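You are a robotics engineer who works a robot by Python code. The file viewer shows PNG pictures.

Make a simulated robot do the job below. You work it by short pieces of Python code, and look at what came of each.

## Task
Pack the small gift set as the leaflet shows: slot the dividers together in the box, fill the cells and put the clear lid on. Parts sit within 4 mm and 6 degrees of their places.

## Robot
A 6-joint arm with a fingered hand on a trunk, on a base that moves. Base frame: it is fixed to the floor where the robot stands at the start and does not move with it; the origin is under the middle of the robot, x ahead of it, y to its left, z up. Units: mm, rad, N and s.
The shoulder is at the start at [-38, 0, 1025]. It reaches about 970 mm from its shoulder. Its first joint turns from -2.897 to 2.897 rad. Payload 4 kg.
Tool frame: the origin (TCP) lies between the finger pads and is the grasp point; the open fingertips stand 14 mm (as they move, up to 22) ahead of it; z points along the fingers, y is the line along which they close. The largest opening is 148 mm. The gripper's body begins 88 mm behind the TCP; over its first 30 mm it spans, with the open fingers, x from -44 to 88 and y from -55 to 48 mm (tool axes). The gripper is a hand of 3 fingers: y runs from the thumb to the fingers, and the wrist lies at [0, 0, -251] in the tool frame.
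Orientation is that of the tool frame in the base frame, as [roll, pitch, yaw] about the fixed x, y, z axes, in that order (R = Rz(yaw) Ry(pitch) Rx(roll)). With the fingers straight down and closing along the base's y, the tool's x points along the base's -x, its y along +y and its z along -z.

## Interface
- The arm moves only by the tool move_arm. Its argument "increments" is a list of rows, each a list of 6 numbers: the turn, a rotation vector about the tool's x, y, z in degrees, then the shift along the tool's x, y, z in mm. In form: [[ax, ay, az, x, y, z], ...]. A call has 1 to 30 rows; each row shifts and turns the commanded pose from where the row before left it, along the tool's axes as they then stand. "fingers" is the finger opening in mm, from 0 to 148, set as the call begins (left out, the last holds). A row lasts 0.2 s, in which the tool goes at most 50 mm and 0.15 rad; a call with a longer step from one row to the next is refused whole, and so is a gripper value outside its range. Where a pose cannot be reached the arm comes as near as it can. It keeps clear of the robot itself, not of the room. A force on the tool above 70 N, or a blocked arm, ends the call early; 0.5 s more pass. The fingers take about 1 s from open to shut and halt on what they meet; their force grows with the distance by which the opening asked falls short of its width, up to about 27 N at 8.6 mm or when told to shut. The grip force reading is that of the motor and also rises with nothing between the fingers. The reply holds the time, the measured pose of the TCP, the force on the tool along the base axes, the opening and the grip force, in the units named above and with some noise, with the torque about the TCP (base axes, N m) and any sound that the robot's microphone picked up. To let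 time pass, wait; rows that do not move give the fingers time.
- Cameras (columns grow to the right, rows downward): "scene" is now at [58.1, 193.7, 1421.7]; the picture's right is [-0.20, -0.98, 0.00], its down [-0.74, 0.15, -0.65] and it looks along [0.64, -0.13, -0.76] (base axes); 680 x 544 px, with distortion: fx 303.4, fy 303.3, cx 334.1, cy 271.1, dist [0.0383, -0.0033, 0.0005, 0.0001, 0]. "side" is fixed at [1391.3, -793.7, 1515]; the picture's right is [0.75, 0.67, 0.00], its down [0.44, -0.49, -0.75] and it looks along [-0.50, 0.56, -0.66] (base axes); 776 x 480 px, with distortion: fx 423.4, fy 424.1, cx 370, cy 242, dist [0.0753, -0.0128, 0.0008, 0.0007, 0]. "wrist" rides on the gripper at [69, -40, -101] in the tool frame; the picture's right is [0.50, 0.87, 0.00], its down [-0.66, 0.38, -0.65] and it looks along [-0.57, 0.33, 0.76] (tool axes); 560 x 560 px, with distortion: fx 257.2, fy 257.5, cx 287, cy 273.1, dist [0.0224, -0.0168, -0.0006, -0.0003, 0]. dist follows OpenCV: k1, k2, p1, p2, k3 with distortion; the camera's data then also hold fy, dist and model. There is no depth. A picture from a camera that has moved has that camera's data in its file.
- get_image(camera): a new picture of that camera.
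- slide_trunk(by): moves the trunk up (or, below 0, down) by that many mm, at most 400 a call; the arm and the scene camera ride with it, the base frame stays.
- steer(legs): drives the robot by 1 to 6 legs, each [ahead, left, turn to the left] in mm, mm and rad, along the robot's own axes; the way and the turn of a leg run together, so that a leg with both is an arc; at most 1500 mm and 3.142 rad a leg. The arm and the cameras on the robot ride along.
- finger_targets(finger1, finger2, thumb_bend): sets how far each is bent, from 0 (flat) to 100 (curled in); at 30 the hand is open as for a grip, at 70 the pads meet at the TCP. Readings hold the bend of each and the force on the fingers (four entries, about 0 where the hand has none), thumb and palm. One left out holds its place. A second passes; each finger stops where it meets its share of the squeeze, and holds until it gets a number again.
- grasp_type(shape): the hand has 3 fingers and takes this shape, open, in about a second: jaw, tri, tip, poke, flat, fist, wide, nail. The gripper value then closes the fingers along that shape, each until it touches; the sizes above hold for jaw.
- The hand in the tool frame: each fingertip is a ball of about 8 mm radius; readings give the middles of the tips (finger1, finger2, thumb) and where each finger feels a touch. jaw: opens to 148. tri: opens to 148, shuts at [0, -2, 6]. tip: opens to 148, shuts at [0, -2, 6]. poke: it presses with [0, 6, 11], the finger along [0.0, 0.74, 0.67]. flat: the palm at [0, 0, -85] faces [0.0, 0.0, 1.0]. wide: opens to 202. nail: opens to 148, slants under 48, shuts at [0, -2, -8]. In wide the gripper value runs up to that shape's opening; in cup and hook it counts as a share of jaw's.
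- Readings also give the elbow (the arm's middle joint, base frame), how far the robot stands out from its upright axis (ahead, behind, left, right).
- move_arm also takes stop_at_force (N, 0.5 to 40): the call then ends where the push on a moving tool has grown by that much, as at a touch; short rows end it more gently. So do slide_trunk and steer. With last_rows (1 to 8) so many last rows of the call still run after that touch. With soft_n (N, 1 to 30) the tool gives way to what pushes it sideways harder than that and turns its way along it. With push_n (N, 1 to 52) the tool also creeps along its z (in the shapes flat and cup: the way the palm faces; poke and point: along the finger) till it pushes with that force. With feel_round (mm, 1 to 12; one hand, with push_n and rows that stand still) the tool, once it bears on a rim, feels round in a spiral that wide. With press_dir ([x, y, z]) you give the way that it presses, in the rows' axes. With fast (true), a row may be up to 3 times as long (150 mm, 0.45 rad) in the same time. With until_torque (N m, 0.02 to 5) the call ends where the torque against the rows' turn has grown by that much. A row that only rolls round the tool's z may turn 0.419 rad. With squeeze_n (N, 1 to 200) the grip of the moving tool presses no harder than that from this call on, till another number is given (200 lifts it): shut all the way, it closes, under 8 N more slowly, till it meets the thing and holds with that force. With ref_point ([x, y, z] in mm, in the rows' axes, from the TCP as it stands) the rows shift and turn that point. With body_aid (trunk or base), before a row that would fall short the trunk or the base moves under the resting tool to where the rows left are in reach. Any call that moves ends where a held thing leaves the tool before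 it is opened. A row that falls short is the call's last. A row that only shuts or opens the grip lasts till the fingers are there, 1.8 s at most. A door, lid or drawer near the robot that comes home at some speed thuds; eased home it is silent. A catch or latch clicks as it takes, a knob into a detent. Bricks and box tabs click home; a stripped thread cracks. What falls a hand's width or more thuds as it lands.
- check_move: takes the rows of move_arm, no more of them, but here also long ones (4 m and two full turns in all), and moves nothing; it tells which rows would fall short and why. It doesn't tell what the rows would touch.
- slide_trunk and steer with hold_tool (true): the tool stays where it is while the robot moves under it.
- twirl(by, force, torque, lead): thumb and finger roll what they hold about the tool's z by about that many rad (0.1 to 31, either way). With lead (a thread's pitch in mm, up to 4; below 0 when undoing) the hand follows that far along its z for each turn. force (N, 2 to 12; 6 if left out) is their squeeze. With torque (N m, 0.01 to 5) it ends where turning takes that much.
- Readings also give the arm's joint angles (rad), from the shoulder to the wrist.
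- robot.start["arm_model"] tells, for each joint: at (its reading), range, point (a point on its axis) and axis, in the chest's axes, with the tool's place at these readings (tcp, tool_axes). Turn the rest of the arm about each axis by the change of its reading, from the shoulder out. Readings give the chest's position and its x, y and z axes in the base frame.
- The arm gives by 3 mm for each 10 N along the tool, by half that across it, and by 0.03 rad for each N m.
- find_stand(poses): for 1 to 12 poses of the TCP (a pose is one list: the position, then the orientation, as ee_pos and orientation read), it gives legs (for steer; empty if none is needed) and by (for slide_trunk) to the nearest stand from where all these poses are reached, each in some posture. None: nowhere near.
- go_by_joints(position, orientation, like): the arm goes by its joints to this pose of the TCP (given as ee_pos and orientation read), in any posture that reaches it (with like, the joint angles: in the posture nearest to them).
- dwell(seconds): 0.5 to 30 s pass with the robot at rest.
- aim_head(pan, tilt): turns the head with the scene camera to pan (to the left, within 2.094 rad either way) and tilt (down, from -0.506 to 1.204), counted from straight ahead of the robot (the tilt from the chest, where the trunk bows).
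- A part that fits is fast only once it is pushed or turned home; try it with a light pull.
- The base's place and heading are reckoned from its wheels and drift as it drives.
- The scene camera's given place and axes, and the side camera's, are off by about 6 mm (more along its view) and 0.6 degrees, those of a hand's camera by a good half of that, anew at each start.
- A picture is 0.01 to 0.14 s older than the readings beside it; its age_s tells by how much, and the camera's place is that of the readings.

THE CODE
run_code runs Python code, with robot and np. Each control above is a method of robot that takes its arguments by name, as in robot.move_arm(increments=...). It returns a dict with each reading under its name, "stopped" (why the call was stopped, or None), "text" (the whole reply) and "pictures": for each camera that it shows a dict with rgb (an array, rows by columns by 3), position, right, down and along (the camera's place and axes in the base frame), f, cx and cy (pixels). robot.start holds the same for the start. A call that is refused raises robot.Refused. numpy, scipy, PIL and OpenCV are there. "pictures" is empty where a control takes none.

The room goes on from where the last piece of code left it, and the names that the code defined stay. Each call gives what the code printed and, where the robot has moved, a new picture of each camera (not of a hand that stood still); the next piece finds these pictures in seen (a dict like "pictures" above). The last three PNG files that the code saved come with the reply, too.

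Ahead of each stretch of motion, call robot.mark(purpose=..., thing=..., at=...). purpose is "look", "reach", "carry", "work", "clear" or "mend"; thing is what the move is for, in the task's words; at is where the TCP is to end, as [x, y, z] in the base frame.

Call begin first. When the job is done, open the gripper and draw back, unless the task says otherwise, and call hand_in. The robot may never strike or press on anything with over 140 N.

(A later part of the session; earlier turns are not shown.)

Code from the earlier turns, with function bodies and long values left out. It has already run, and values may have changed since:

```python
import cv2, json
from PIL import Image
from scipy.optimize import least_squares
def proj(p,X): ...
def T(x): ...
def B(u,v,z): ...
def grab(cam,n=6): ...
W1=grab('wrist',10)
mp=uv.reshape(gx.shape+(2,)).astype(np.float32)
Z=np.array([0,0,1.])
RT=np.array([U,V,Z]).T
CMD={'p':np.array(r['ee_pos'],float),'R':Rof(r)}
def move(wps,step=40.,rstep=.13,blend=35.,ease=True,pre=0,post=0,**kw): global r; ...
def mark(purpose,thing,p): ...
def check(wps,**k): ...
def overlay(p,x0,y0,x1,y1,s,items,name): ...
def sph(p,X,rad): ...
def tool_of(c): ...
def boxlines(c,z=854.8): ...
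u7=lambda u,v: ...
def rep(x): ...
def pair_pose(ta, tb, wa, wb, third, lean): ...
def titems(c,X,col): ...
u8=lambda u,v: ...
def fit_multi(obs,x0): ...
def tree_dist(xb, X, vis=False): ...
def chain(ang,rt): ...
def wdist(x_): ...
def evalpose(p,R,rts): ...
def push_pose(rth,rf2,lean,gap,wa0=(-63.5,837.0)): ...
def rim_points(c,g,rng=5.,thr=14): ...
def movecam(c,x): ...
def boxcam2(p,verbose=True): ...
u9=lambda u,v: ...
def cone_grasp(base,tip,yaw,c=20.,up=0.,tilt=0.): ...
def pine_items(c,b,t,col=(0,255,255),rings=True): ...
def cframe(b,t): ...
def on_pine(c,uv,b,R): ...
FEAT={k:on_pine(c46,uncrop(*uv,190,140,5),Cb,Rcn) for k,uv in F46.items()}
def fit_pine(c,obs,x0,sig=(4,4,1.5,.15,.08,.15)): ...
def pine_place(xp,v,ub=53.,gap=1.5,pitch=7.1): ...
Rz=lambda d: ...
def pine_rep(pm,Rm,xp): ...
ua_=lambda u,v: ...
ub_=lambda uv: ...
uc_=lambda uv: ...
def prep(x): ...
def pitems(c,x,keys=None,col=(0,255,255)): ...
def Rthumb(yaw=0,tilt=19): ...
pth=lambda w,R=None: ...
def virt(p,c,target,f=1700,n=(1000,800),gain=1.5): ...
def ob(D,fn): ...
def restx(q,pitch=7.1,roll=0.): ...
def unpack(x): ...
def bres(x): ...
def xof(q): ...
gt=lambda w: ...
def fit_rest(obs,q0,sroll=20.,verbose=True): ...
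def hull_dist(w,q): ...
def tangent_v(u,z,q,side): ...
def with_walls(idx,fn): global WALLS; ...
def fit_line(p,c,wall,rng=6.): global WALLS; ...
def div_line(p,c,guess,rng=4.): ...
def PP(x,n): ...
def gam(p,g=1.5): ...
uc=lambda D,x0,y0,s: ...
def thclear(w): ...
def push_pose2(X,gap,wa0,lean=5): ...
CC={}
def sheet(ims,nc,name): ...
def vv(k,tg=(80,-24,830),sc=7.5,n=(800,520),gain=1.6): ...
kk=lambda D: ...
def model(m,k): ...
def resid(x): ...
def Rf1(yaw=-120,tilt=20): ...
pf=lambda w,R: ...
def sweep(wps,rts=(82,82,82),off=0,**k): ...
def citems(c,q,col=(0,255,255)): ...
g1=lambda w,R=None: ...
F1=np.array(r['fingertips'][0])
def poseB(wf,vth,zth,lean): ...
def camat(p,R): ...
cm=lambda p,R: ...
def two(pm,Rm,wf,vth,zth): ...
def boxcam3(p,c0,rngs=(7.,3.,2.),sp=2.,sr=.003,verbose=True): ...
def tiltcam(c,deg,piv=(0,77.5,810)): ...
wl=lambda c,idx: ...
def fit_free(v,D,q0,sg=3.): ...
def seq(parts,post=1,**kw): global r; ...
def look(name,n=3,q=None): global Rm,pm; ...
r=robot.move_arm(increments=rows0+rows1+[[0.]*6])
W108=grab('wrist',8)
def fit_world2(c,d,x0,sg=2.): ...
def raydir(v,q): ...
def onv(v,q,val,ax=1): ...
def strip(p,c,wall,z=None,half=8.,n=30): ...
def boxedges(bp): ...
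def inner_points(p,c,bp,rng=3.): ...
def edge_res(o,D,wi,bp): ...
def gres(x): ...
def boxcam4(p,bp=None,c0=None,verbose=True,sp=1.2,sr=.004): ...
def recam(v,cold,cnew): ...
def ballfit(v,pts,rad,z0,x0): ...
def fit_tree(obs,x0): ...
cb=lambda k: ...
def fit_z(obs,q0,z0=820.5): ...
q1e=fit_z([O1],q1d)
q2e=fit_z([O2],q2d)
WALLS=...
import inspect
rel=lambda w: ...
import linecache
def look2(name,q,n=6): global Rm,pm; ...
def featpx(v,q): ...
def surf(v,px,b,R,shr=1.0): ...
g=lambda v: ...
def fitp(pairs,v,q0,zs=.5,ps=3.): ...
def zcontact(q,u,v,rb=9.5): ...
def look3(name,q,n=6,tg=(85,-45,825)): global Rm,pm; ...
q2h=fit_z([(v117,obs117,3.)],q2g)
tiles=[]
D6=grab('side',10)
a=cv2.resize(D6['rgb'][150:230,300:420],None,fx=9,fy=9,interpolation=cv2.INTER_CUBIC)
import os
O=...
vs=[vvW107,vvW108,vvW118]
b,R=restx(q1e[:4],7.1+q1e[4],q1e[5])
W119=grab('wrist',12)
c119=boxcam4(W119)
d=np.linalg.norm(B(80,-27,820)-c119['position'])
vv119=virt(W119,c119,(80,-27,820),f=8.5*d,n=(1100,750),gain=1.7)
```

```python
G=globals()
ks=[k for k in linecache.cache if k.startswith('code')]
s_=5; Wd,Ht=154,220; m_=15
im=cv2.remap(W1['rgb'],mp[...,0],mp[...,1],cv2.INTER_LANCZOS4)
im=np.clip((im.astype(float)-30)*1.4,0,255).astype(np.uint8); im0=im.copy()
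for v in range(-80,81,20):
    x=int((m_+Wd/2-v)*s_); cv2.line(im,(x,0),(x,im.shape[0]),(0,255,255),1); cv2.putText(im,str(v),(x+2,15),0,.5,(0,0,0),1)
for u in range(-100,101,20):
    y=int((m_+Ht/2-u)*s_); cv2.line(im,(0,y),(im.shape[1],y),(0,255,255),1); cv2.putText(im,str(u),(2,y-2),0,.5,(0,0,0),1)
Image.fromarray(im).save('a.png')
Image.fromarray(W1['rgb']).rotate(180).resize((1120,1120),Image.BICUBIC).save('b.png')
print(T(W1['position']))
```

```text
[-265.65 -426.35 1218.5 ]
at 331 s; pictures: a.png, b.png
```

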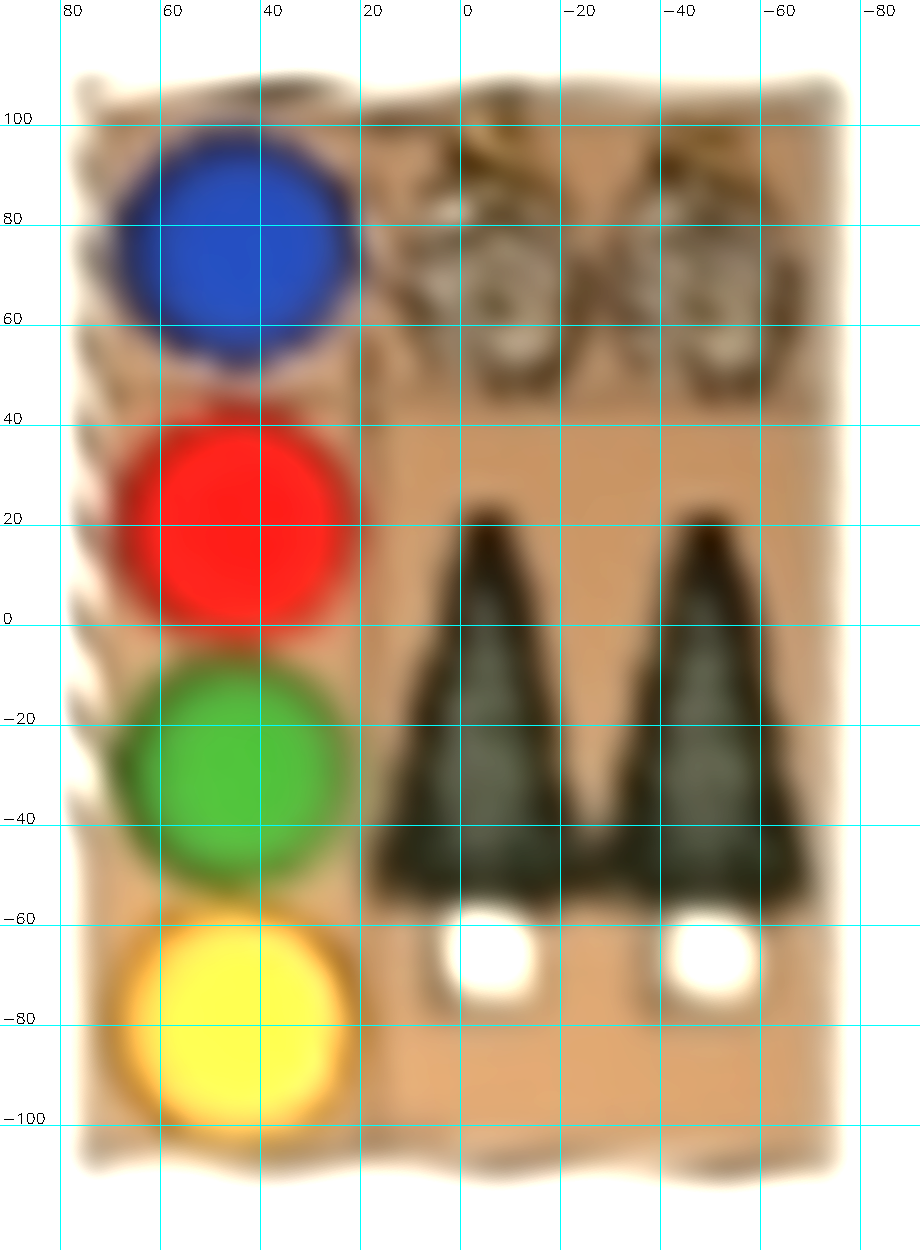

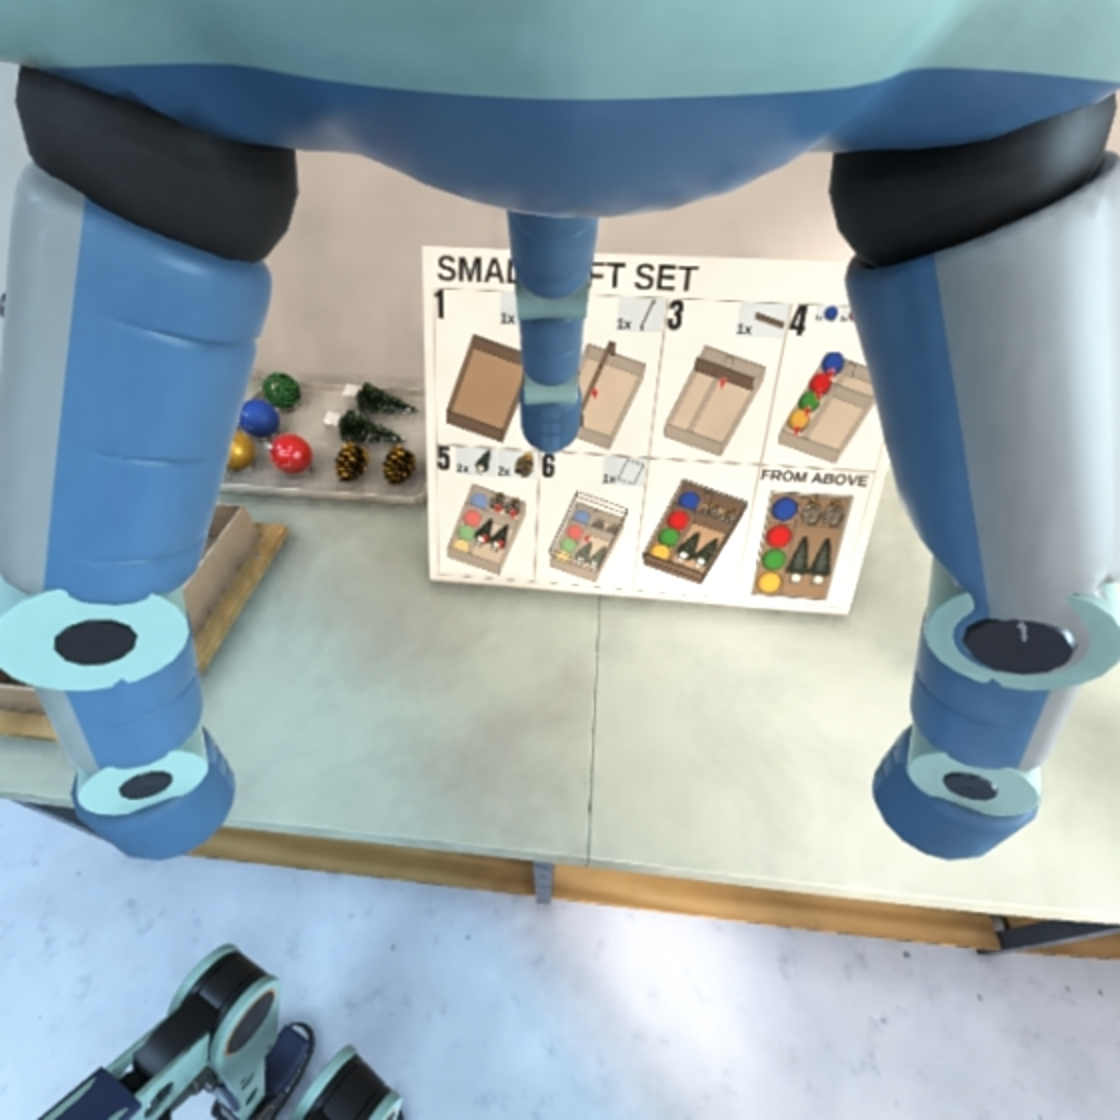

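```python
gI=im0.astype(np.float32)
X=lambda v:int((m_+Wd/2-v)*s_); Y=lambda u:int((m_+Ht/2-u)*s_)
def spacing(u0,u1,vc,h):
    t=gI[Y(u1):Y(u0),X(vc+h):X(vc-h)]; S=gI[Y(u1+2):Y(u0-2),X(vc+h-36):X(vc-h-52)]
    m=cv2.matchTemplate(S,t,cv2.TM_CCOEFF_NORMED); _,mx,_,l=cv2.minMaxLoc(m); return round(36+l[0]/s_,1),round(l[1]/s_-2,1),round(mx,2)
print('cones',spacing(47,100,-6,17),spacing(50,90,-6,14),'trees',spacing(-75,25,-5,15),spacing(-40,25,-5,18))
def sym(u0,u1,vc,h,ch):
    best=[]
    for v in np.arange(vc-6,vc+6,.2):
        t=ch[Y(u1):Y(u0),X(v)-h*s_:X(v)+h*s_+1]; best.append((np.mean((t-t[:,::-1])**2),round(v,1)))
    return min(best)[1]
ch=gI[...,0]-gI[...,2]
print('cone axis',[sym(48,100,v,19,ch) for v in(-6,-48)],'tree axis',[sym(-50,20,v,18,gI[...,0]) for v in(-5,-49)],'balls',[sym(u-15,u+15,44,26,c_) for u,c_ in((75,ch),(19,gI[...,1]),(-30,gI[...,0]))])
for nm,(u0,u1) in dict(widest=(62,76),tip=(90,100)).items():
    print(nm,[(v,int(gI[Y(u1):Y(u0),X(v)].mean(0)[0])) for v in range(18,-76,-2)])
```

```text
cones (41.4, 0.8, 0.91) (41.6, 0.8, 0.92) trees (44.2, 0.6, 1.0) (44.2, 0.6, 0.99)
cone axis [np.float64(-6.0), np.float64(-48.0)] tree axis [np.float64(-5.0), np.float64(-49.2)] balls [np.float64(44.2), np.float64(44.6), np.float64(45.6)]
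widest [(18, 151), (16, 160), (14, 154), (12, 139), (10, 127), (8, 127), (6, 138), (4, 148), (2, 151), (0, 148), (-2, 142), (-4, 135), (-6, 131), (-8, 134), (-10, 141), (-12, 147), (-14, 150), (-16, 150), (-18, 144), (-20, 131), (-22, 118), (-24, 113), (-26, 116), (-28, 119), (-30, 118), (-32, 117), (-34, 123), (-36, 134), (-38, 143), (-40, 147), (-42, 145), (-44, 137), (-46, 129), (-48, 125), (-50, 129), (-52, 137), (-54, 143), (-56, 145), (-58, 141), (-60, 132), (-62, 119), (-64, 111), (-66, 115), (-68, 132), (-70, 155), (-72, 177), (-74, 201)]
tip [(18, 166), (16, 165), (14, 166), (12, 169), (10, 171), (8, 169), (6, 157), (4, 138), (2, 119), (0, 113), (-2, 122), (-4, 134), (-6, 137), (-8, 133), (-10, 132), (-12, 137), (-14, 146), (-16, 159), (-18, 169), (-20, 176), (-22, 181), (-24, 183), (-26, 184), (-28, 184), (-30, 184), (-32, 183), (-34, 176), (-36, 159), (-38, 137), (-40, 120), (-42, 115), (-44, 118), (-46, 123), (-48, 127), (-50, 128), (-52, 131), (-54, 138), (-56, 147), (-58, 158), (-60, 168), (-62, 174), (-64, 176), (-66, 175), (-68, 173), (-70, 173), (-72, 180), (-74, 197)]
at 331 s; pictures: none, as the robot has not moved
```

```python
raw=cv2.remap(W1['rgb'],mp[...,0],mp[...,1],cv2.INTER_LANCZOS4).astype(np.float32)
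vv,uu=np.meshgrid(m_+Wd/2-np.arange(raw.shape[1])/s_,m_+Ht/2-np.arange(raw.shape[0])/s_)
from scipy.special import erf
cen={'blue':(75,44,24.5),'red':(19.5,44,25),'green':(-30,44.5,23.5),'gold':(-81,45,24.5)}
msk=(vv>16)&(vv<71)&(uu>-106)&(uu<103); msk[1::2]=False; msk[:,1::2]=False
u_,v_=uu[msk],vv[msk]; Yc=raw[msk]
def model(x):
    A=[np.ones_like(u_),u_/100]
    for i in range(4):
        cu,cv_,rr=x[3*i:3*i+3]; d=np.hypot(u_-cu,v_-cv_); w=.5*(1-erf((d-rr)/x[12])); A+=[w,w*(d/rr)**2]
    A=np.array(A).T; co=np.linalg.lstsq(A,Yc,rcond=None)[0]; E=A@co-Yc
    return (E-E.mean(1,keepdims=True)*.7).ravel()
xs=least_squares(model,np.r_[np.ravel(list(cen.values())),3.5]).x; print(xs[:12].reshape(4,3).round(1),xs[12])
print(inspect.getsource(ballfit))
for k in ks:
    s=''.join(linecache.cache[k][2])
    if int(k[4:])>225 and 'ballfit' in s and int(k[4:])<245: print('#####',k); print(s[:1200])
```

```text
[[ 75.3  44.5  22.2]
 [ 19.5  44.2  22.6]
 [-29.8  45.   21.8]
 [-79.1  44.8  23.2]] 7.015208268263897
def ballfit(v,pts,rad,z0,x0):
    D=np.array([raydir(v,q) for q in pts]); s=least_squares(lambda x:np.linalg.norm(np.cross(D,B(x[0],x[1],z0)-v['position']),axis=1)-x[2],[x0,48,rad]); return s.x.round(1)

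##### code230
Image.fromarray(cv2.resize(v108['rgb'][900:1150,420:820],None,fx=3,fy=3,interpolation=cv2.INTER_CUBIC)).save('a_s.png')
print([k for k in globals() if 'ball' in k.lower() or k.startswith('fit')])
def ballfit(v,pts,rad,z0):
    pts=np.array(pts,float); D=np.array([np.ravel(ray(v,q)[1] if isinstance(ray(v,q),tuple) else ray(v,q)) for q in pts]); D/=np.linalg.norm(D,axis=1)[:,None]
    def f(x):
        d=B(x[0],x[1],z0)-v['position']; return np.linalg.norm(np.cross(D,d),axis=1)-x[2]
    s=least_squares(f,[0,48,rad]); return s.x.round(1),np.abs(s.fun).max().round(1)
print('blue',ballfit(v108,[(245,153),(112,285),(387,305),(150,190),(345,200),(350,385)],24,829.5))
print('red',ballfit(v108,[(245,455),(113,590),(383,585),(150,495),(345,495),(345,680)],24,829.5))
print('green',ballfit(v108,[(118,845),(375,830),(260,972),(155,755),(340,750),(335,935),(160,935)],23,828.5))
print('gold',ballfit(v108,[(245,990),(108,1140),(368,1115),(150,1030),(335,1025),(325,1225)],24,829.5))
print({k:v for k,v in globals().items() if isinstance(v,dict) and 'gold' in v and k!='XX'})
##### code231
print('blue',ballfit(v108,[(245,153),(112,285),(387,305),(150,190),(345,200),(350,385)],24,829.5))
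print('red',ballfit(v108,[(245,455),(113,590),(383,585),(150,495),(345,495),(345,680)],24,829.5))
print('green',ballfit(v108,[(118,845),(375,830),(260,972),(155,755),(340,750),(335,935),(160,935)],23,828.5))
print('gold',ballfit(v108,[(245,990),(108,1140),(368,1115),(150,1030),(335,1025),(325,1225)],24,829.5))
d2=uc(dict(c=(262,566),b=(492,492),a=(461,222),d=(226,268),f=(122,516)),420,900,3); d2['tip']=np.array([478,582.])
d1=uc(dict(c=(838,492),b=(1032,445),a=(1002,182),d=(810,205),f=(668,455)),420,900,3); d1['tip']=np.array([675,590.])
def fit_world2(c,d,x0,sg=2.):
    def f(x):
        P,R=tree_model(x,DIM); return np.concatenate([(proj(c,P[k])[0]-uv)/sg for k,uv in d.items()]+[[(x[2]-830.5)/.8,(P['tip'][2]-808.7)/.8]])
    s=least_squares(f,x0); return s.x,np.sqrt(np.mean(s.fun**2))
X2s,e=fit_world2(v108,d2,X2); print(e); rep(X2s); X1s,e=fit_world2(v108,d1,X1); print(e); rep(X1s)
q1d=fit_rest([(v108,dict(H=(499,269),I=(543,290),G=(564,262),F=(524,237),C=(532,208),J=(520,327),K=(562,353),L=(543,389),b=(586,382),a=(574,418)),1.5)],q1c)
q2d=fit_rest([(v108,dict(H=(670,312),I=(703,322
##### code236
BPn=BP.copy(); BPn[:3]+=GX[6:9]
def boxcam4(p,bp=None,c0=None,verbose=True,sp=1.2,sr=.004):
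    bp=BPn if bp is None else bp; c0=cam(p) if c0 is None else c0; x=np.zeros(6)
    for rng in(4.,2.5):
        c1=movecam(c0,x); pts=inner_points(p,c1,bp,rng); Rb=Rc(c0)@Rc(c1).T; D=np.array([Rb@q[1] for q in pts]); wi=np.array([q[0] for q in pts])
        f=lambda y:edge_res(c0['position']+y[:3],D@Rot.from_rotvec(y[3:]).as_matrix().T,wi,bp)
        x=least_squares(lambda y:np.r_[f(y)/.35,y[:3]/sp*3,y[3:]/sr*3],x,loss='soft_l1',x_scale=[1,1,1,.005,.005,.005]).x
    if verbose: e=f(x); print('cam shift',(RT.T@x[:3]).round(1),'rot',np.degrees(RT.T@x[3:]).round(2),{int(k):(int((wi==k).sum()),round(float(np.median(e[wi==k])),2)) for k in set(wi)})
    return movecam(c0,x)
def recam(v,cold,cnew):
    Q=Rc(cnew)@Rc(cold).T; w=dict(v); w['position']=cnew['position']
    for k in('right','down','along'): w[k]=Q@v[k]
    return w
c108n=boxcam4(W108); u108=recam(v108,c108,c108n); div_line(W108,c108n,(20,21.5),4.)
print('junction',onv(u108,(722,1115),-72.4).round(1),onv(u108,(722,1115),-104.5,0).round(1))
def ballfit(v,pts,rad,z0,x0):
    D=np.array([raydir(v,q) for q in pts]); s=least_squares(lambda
at 331 s; pictures: none, as the robot has not moved
```

```python
CH={'blue':lambda g:(g[...,2]-g[...,0])/(g.sum(-1)+40),'red':lambda g:(g[...,0]-g[...,1])/(g.sum(-1)+40),'green':lambda g:(g[...,1]-g[...,0])/(g.sum(-1)+40),'gold':lambda g:(g[...,0]+g[...,1]-2*g[...,2])/(g.sum(-1)+40)}
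def sil(p,c,X,rad,name,w=5.):
    g=p['rgb'].astype(np.float32); o=c['position']; d=X-o; L=np.linalg.norm(d); d/=L; a=np.cross(d,[1,.3,.2]); a/=np.linalg.norm(a); b=np.cross(d,a); out=[]
    ts=np.arange(rad-w,rad+w,.15)
    for t in np.linspace(0,2*np.pi,72,endpoint=False):
        n=np.cos(t)*a+np.sin(t)*b; P=X+(ts/np.sqrt(1-(ts/L)**2))[:,None]*n; uv=proj(c,P).astype(np.float32)
        if uv.min()<2 or uv[:,0].max()>g.shape[1]-3 or uv[:,1].max()>g.shape[0]-3: continue
        y=CH[name](cv2.remap(g,uv[None,:,0],uv[None,:,1],cv2.INTER_CUBIC)[0]); lo,hi=y[-8:].mean(),np.percentile(y[:30],70)
        if hi-lo<.08: continue
        idx=np.where(y>(lo+hi)/2)[0]
        if idx[-1]>len(ts)-6: continue
        D=P[idx[-1]]-o; out.append((D/np.linalg.norm(D),uv[idx[-1]]))
    return out
def fitball(views,name,x0,zs=None):
    x=np.array(x0,float)
    for it,w in enumerate((5,3.5,3)):
        S=[(c,sil(p,c,B(*x[:3]),x[3],name,w)) for p,c in views]
        def f(x):
            e=np.concatenate([np.linalg.norm(np.cross(np.array([q[0] for q in s]),B(*x[:3])-c['position']),axis=1)-x[3] for c,s in S if s]); return np.r_[e/.4,((x[2]-x[3]-zs)/.05 if zs else 0)]
        x=least_squares(f,x,loss='cauchy').x
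    print(name,x.round(1),'floor',round(x[2]-x[3],1),[len(s) for c,s in S],'inl',int((abs(f(x))<1.5).sum())); return x
views=[(W108,CC['W108b']),(W119,c119)]
BX={}
for nm,x0 in dict(blue=(78,49,829,24),red=(24.4,48.8,829,24.5),green=(-24,48.6,828,23),gold=(-79,50,829,24)).items(): BX[nm]=fitball(views,nm,x0)
tiles=[]
for p,c in views:
    v=virt(p,c,(5,48,829),f=3.9*np.linalg.norm(B(5,48,829)-c['position']),n=(520,1150),gain=1.5)
    overlay(v,0,0,520,1150,1,[('line',sph(v,B(*x[:3]),x[3]),(0,255,255)) for x in BX.values()],'a.png'); tiles.append(np.array(Image.open('a.png')))
Image.fromarray(np.hstack(tiles)).save('a.png')
```

```text
blue [ 77.8  48.8 827.   23.7] floor 803.3 [64, 49] inl 98
red [ 24.2  49.4 829.7  23. ] floor 806.7 [66, 63] inl 109
green [-23.3  49.  828.8  23.5] floor 805.3 [72, 72] inl 108
gold [-78.4  51.1 831.   23.6] floor 807.4 [66, 31] inl 80
at 331 s; pictures: a.png
```

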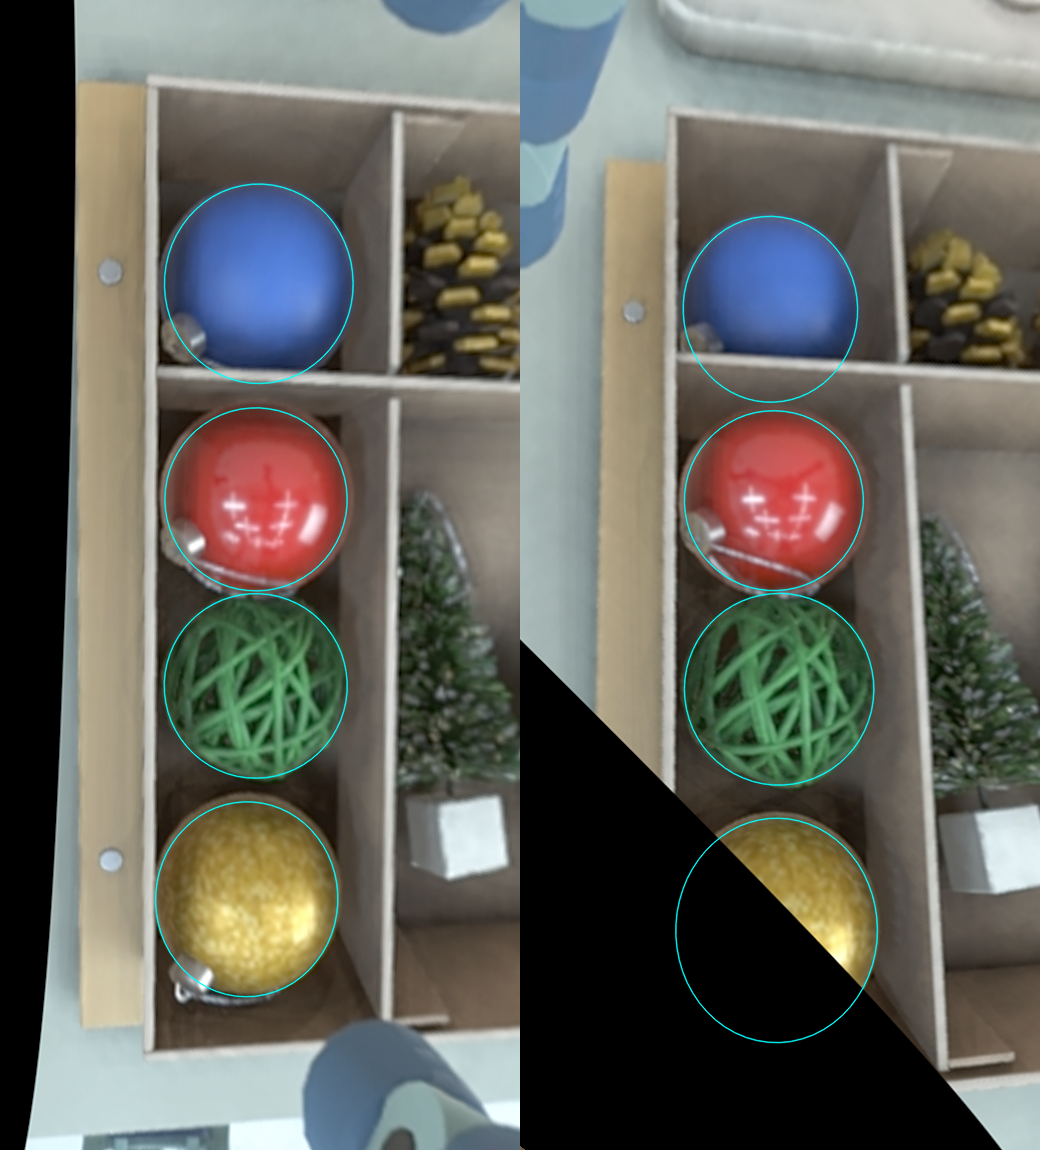

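```python
RB=Rf1(-70,13); pm,Rm=tool_of(c119); off2=RT@np.array([0.8,-0.8,1.8])
pB=pf((76,49,868),RB)+off2
wps=[(pB+Z*12,RB),(pB,RB)]
print(check(wps,step=20,blend=8)); sweep(wps,off=off2,step=20,blend=8); print(evalpose(pf((84,49,861),RB),RB,(82,82,82)),evalpose(pf((-30,49,860),RB),RB,(82,82,82)))
mark('mend','blue ball',pB-Z*6)
move(wps,step=20,blend=8,post=2)
def lookb(name,ball,x0,n=8,zf=None):
    global pm,Rm
    W=grab('wrist',n); globals()[name]=W; c=boxcam4(W); CC[name]=c; pm,Rm=tool_of(c)
    print('f1',T(pm+Rm@F1).round(1),'cmd f1',T(CMD['p']+CMD['R']@F1).round(1))
    tc=r.get('touch')
    if tc and tc[0] is not None and not isinstance(tc[0],str): print('touch dir',(RT.T@Rm@(np.array(tc[0])-np.array(r['fingertips'][0]))).round(1))
    v=virt(W,c,x0[:3],f=7*np.linalg.norm(B(*x0[:3])-c['position']),n=(900,800))
    overlay(v,0,0,900,800,1,[('line',sph(v,B(*x0[:3]),x0[3]),(0,255,255))]+boxlines(v),'a.png'); return W,c
vw=lookb('W120','blue',BX['blue'])
xb3=fitball(views+[vw],'blue',BX['blue'])
```

```text
every row is in reach
fingertips at the last pose, as now bent (base frame): [[760.0, 16.0, 868.0], [858.0, -82.0, 896.0], [722.0, -118.0, 896.0]]
[ 35.  13. 914.] {'f1': (42.3, 894.8), 'f2': (47.4, 898.8), 'th': (51.4, 898.6)}
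[ 45.  -3. 911.] {'f1': (31.1, 886.1), 'f2': (44.5, 899.0), 'th': (61.5, 898.6)}
[ 56. -18. 908.] {'f1': (25.5, 877.5), 'f2': (44.2, 899.1), 'th': (51.1, 898.8)}
[ 63. -29. 900.] {'f1': (23.2, 865.9), 'f2': (40.5, 893.5), 'th': (41.1, 893.5)}
[ 63. -29. 894.] {'f1': (19.2, 859.3), 'f2': (34.3, 887.0), 'th': (35.0, 887.0)}
{'f1': [17.9, 115.4, 87.5, 84.9, 852.3], 'f2': [31.0, 128.7, 146.6, 145.8, 880.0], 'th': [28.5, 49.8, 70.0, 67.3, 880.0]} {'f1': [18.2, 81.2, 43.5, 41.0, 851.3], 'f2': [24.7, 65.2, 93.0, 91.8, 879.0], 'th': [27.1, 58.7, 74.5, 73.3, 879.0]}
t 332.5 tcp [ 62.06 -30.75 892.3 ] err [-0.93 -1.4  -1.64] rot err [-0.09, 0.25, 0.3] F [-0.16 -0.59  0.2 ] M [0.0, 0.01, 0.01] w 147.4 grip 0.0 [0.0, 0.0, 0.0, 0.0, 0.0, 0.1] tips [[71.0, 41.4, 6.1], [-70.6, 39.4, 6.3], [0.0, -81.9, 5.8]] j [-0.25, 0.234, 0.0, 1.943, -0.347, 0.881, -0.007] stopped None
   > mean force: [-0.17, -0.45, -0.17]
   > joints allow a turn about the tool's z of: [2.967, -2.967]
cam shift [-0.  -0.5 -0.1] rot [-0.06  0.07  0.09] {1: (37, 0.01), 2: (3, 0.09), 3: (38, -0.0)}
f1 [ 75.3  47.3 867.5] cmd f1 [ 76.8  48.2 869.8]
blue [ 77.3  49.1 828.3  23.5] floor 804.7 [62, 49, 42] inl 137
at 333 s; pictures: scene, wrist, side, a.png
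```

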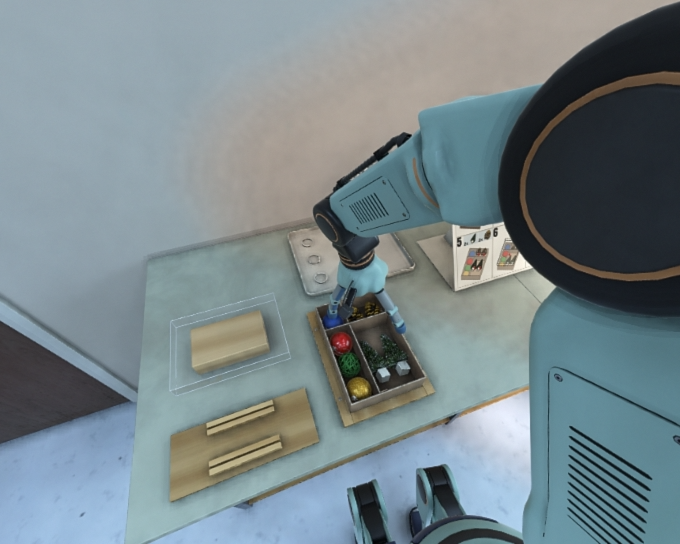

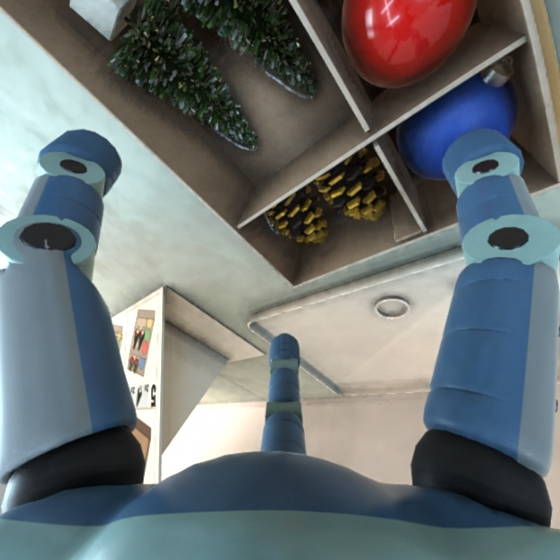

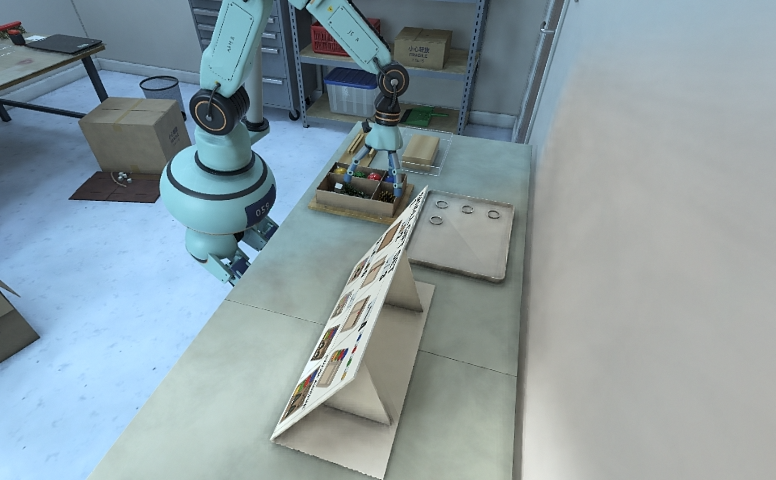

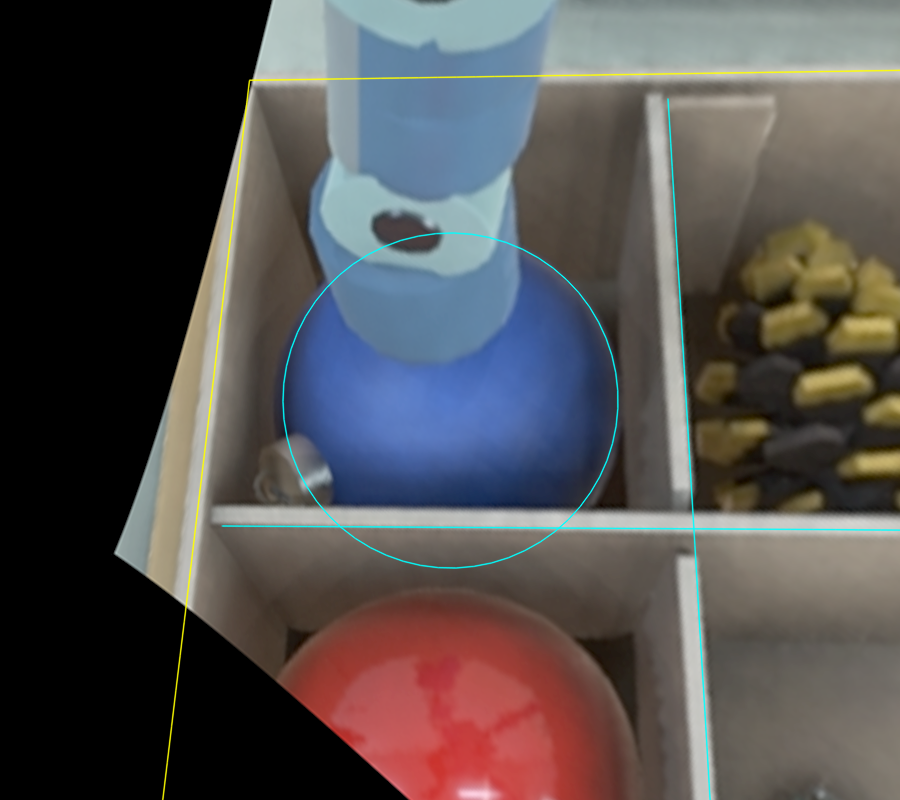

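```python
w0=T(pm+Rm@F1); P0=CMD['p'].copy(); Rq=CMD['R'].copy()
mark('mend','blue ball',rel((75.5,49.5,861.5)))
seq([([(rel((75.5,49.5,864.5)),Rq)],2.,.1,0),([(rel((75.5,49.5,859.5)),Rq)],.6,.1,0)],post=0,stop_at_force=1.5)
vw=lookb('W121','blue',xb3); x_=fitball([vw],'blue',xb3,zs=804.7)
```

```text
t 334.9 tcp [ 61.8  -28.21 884.4 ] err [-1.36 -1.01 -1.5 ] rot err [-0.09, 0.25, 0.3] F [-0.22 -1.44 -0.5 ] M [-0.01, -0.0, 0.03] w 147.4 grip 0.1 [0.0, 0.0, 0.0, 0.0, 0.1, 0.1] tips [[71.0, 41.4, 6.1], [-70.6, 39.4, 6.3], [0.0, -81.9, 5.8]] j [-0.257, 0.248, 0.0, 1.946, -0.353, 0.867, 0.007] stopped None
   > joints allow a turn about the tool's z of: [2.967, -2.967]
cam shift [-0.3 -1.1 -0.7] rot [-0.05  0.13  0.13] {1: (36, -0.02), 2: (5, 0.1), 3: (38, -0.01)}
f1 [ 75.4  50.3 860.6] cmd f1 [ 77.   50.4 861.8]
blue [ 77.2  49.3 828.2  23.5] floor 804.7 [39] inl 37
at 335 s; pictures: scene, wrist, side, a.png
```

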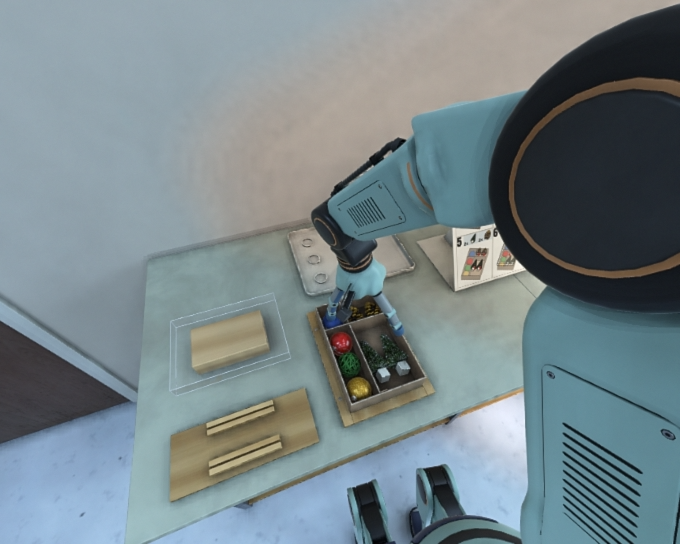

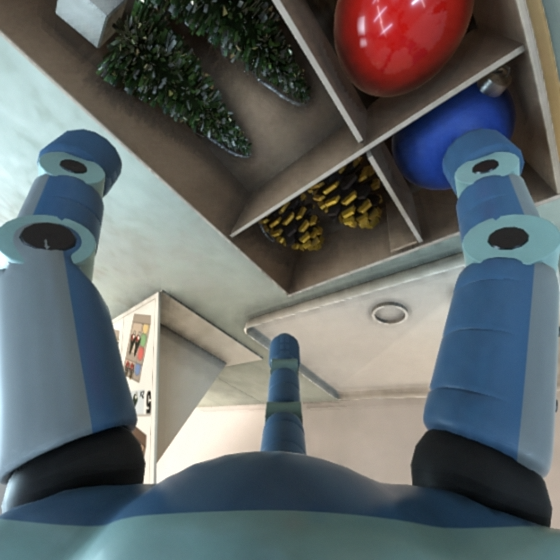

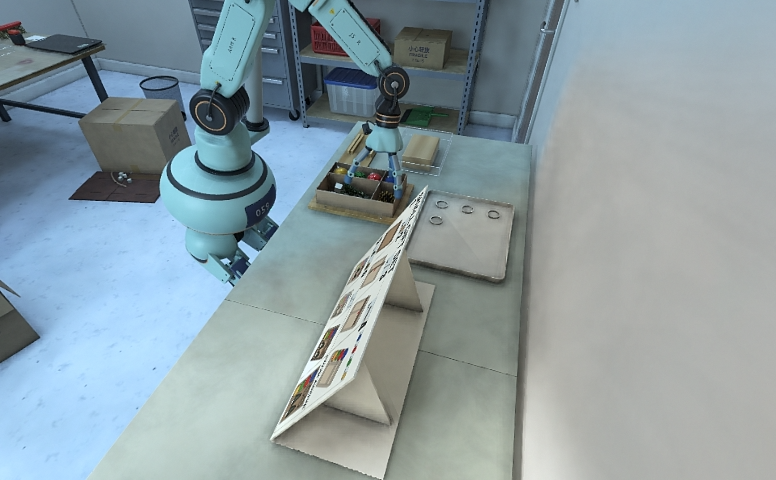

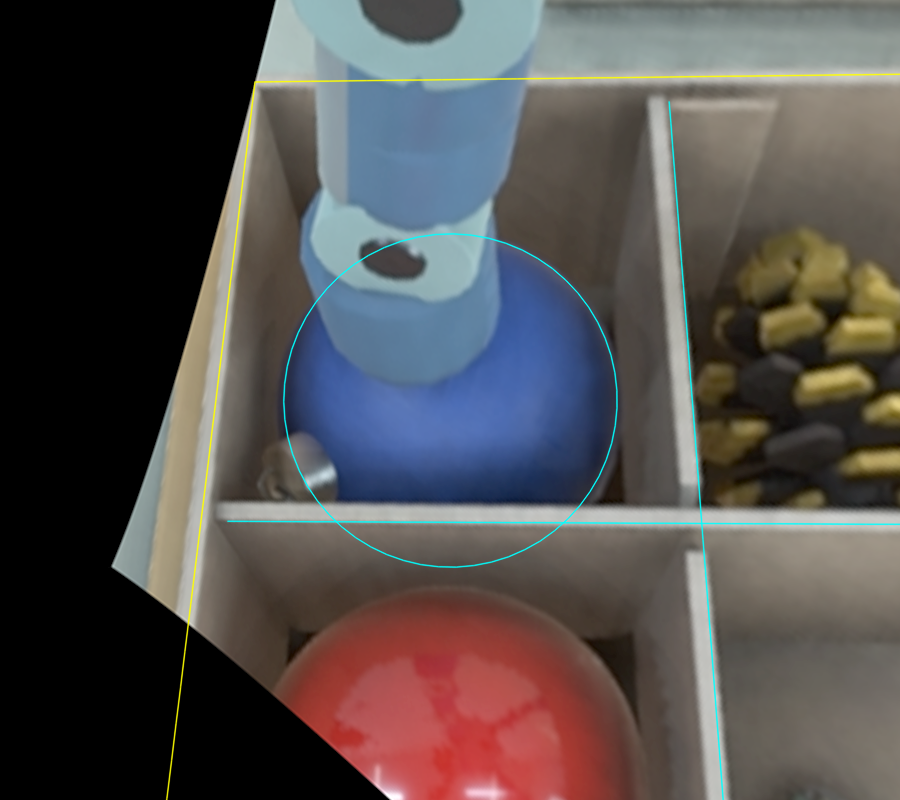

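```python
P0=CMD['p'].copy()
move([(P0+RT@np.array([0,-.4,-4.]),Rq)],step=.5,ease=False,stop_at_force=1.5)
vw=lookb('W122','blue',xb3); x_=fitball([vw],'blue',xb3,zs=804.7)
```

```text
t 336.9 tcp [ 61.2 -27.6 884.6] err [-1.96 -0.01  2.7 ] rot err [0.04, 0.23, 0.25] F [-0.42 -0.69  1.1 ] M [0.1, 0.01, -0.02] w 147.2 grip 0.0 [1.2, 0.1, 0.1, 0.1, 0.0, 0.0] tips [[71.0, 41.4, 6.1], [-70.6, 39.4, 6.3], [0.0, -81.9, 5.8]] j [-0.253, 0.251, 0.0, 1.948, -0.351, 0.859, 0.005] stopped stopped in row 7: the force on the tool changed by as much as was asked; the commanded pose now lies on the row's line, as far along as the tool got
   > touch: [[72.2, 42.6, 12.3], -, -]
   > joints allow a turn about the tool's z of: [2.967, -2.967]
   > stopped in row 7: the force on the tool changed by as much as was asked; the commanded pose now lies on the row's line, as far along as the tool got
cam shift [-0.4 -0.7 -0.2] rot [-0.04  0.06  0.02] {1: (36, 0.01), 2: (3, 0.07), 3: (38, -0.01)}
f1 [ 75.4  50.3 858.6] cmd f1 [ 74.6  50.  860.5]
touch dir [ 0.4  0.1 -6.4]
blue [ 77.3  49.2 828.2  23.5] floor 804.7 [39] inl 37
at 337 s; pictures: scene, wrist, side, a.png
```

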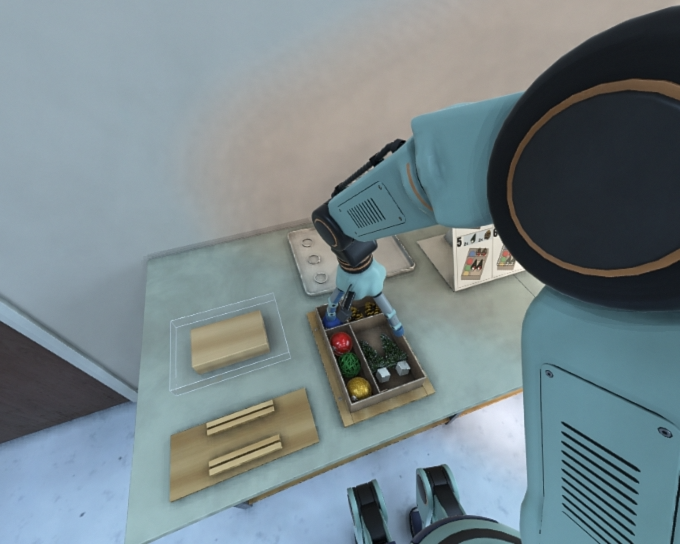

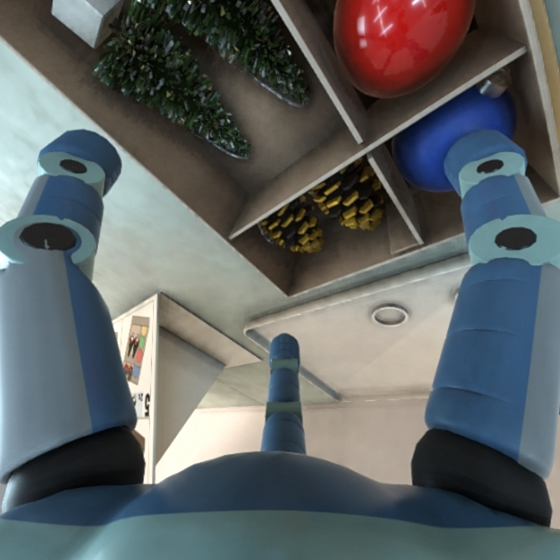

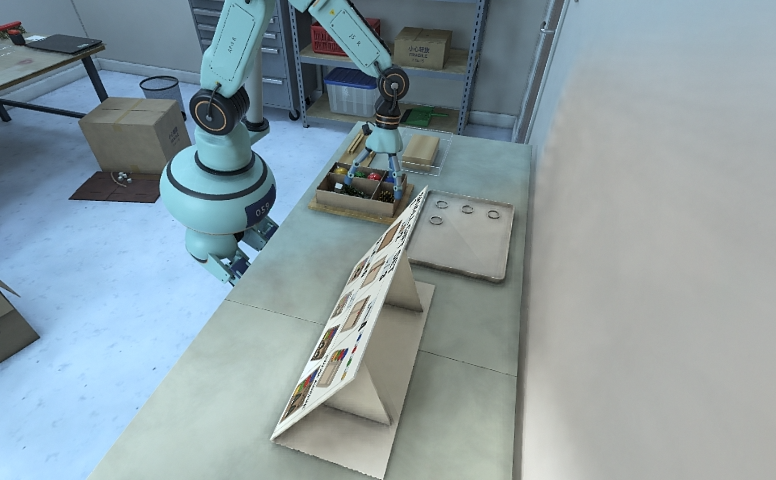

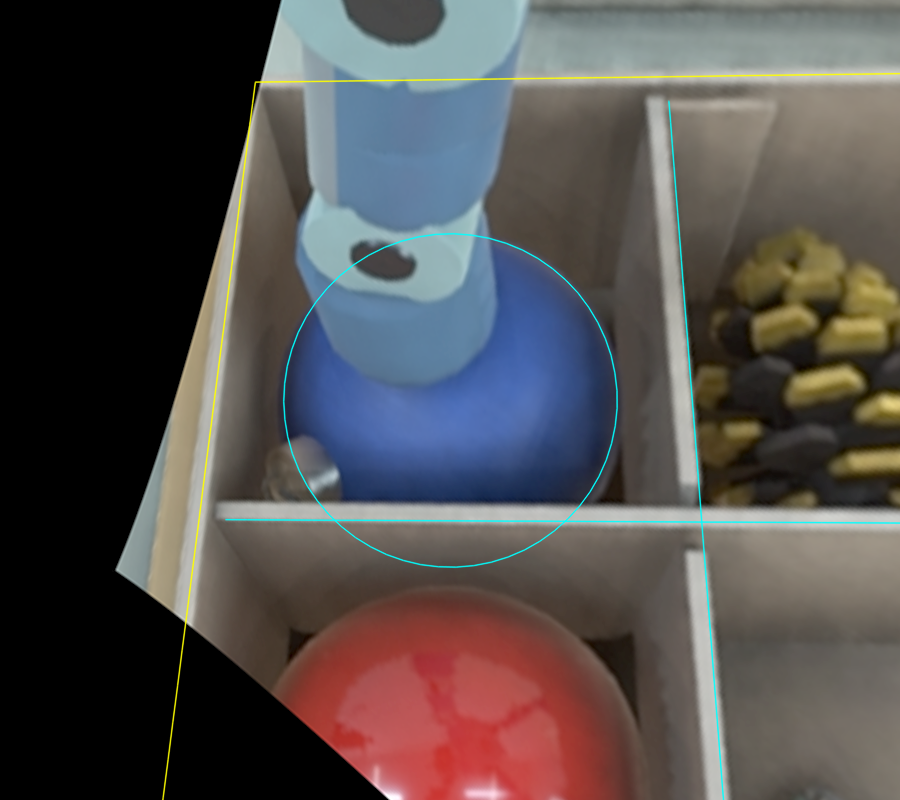

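```python
P0=CMD['p'].copy(); Rq=CMD['R'].copy(); tgt=P0+RT@np.array([8.6,-2.8,0])
mark('mend','blue ball',tgt)
move([(tgt,Rq)],step=1.3,ease=True,post=2,push_n=2,press_dir=[float(a) for a in Rq.T@(-Z)])
vw=lookb('W123','blue',np.array([81.5,47.8,828.2,23.5])); x_=fitball([vw],'blue',[81,48,828.2,23.5],zs=804.7)
```

```text
t 339.6 tcp [ 71.45 -30.66 882.4 ] err [ 1.66 -0.26 -2.2 ] rot err [0.17, -0.12, -0.08] F [ 0.27 -0.13  1.9 ] M [0.19, -0.06, 0.01] w 147.2 grip 0.0 [2.2, 0.1, 0.0, 0.0, 0.0, 0.0] tips [[71.0, 41.4, 6.1], [-70.6, 39.4, 6.3], [0.0, -81.9, 5.8]] j [-0.244, 0.267, 0.0, 1.918, -0.344, 0.867, -0.01] stopped None
   > mean force: [0.21, -0.23, 1.81]
   > touch: [[74.6, 42.2, 11.7], -, -]
   > joints allow a turn about the tool's z of: [2.967, -2.967]
cam shift [-0.2 -0.2  0. ] rot [-0.01  0.06  0.01] {1: (38, 0.01), 3: (35, -0.02)}
f1 [ 83.8  48.3 859. ] cmd f1 [ 85.   47.  858.5]
touch dir [-0.8  2.4 -6.2]
blue [ 81.8  48.5 828.2  23.5] floor 804.7 [61] inl 46
at 340 s; pictures: scene, wrist, side, a.png
```

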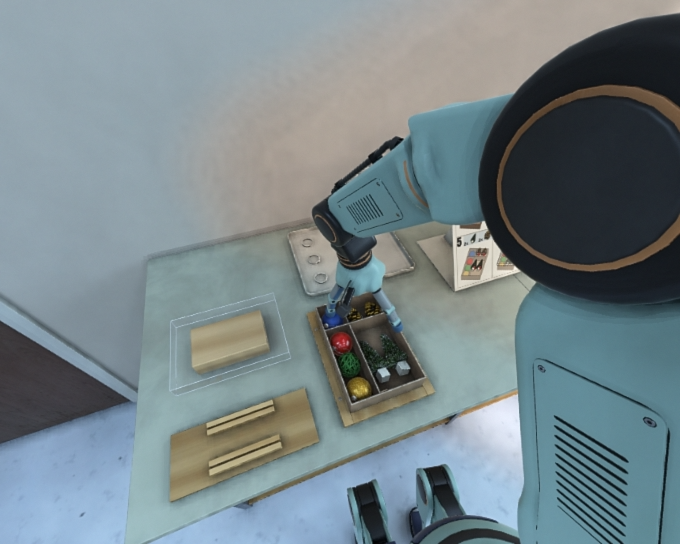

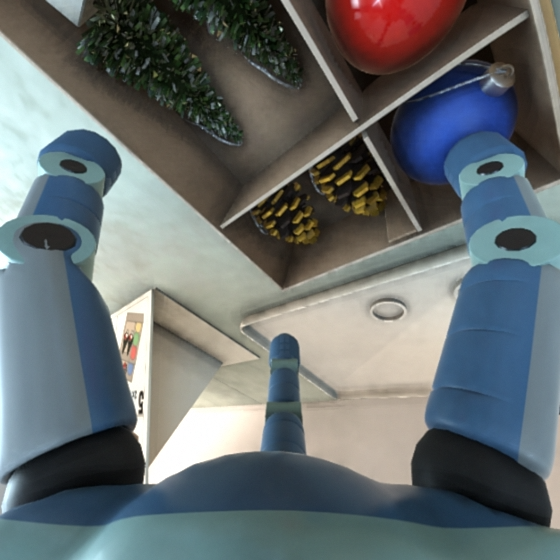

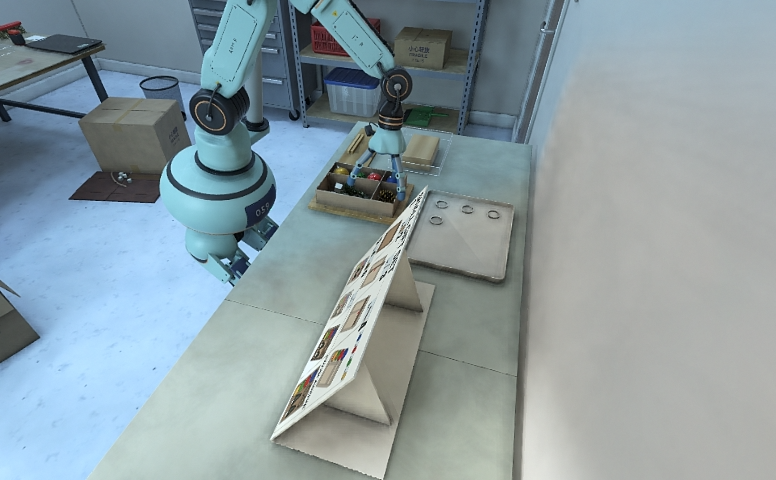

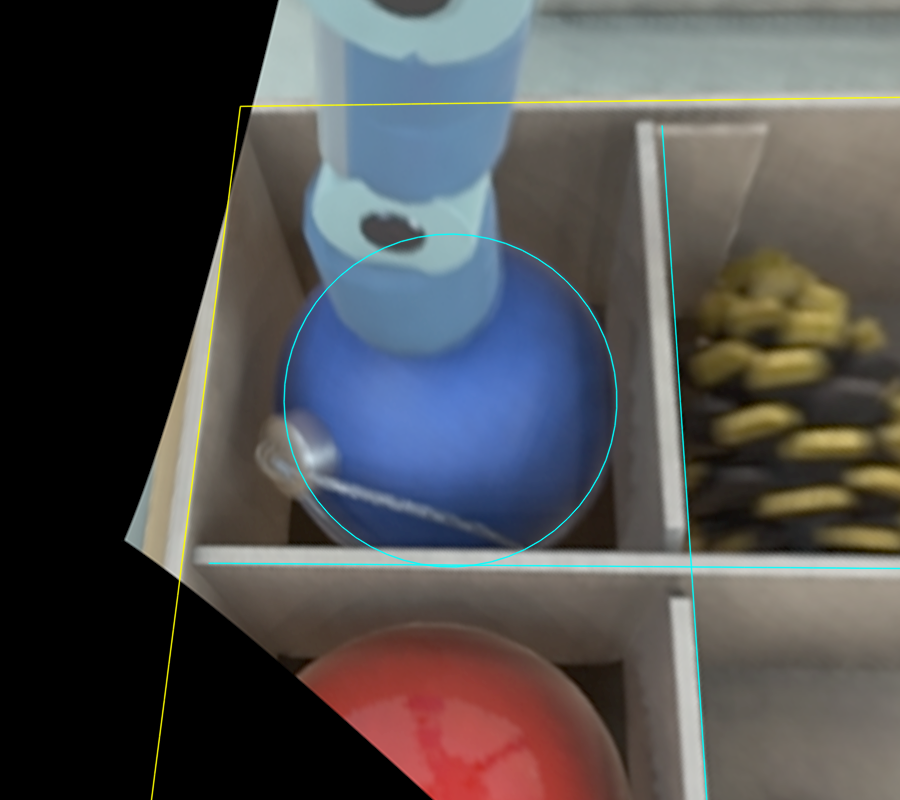

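```python
W124=grab('wrist',10); c124=boxcam4(W124); CC['W124']=c124
tiles=[]
for nm in ('W120','W122','W123','W124'):
    W=globals()[nm]; c=CC[nm]; d=np.linalg.norm(B(80,-27,820)-c['position'])
    v=virt(W,c,(80,-27,820),f=6.5*d,n=(760,520),gain=1.8); globals()['vv'+nm]=v
    overlay(v,0,0,760,520,1,citems(v,q1e)+citems(v,q2h),'a.png'); tiles.append(np.array(Image.open('a.png')))
Image.fromarray(np.vstack([np.hstack(tiles[:2]),np.hstack(tiles[2:])])).save('a.png')
```

```text
cam shift [-0.2 -0.2  0. ] rot [0.   0.06 0.  ] {1: (37, -0.0), 3: (35, 0.01)}
at 341 s; pictures: a.png
```

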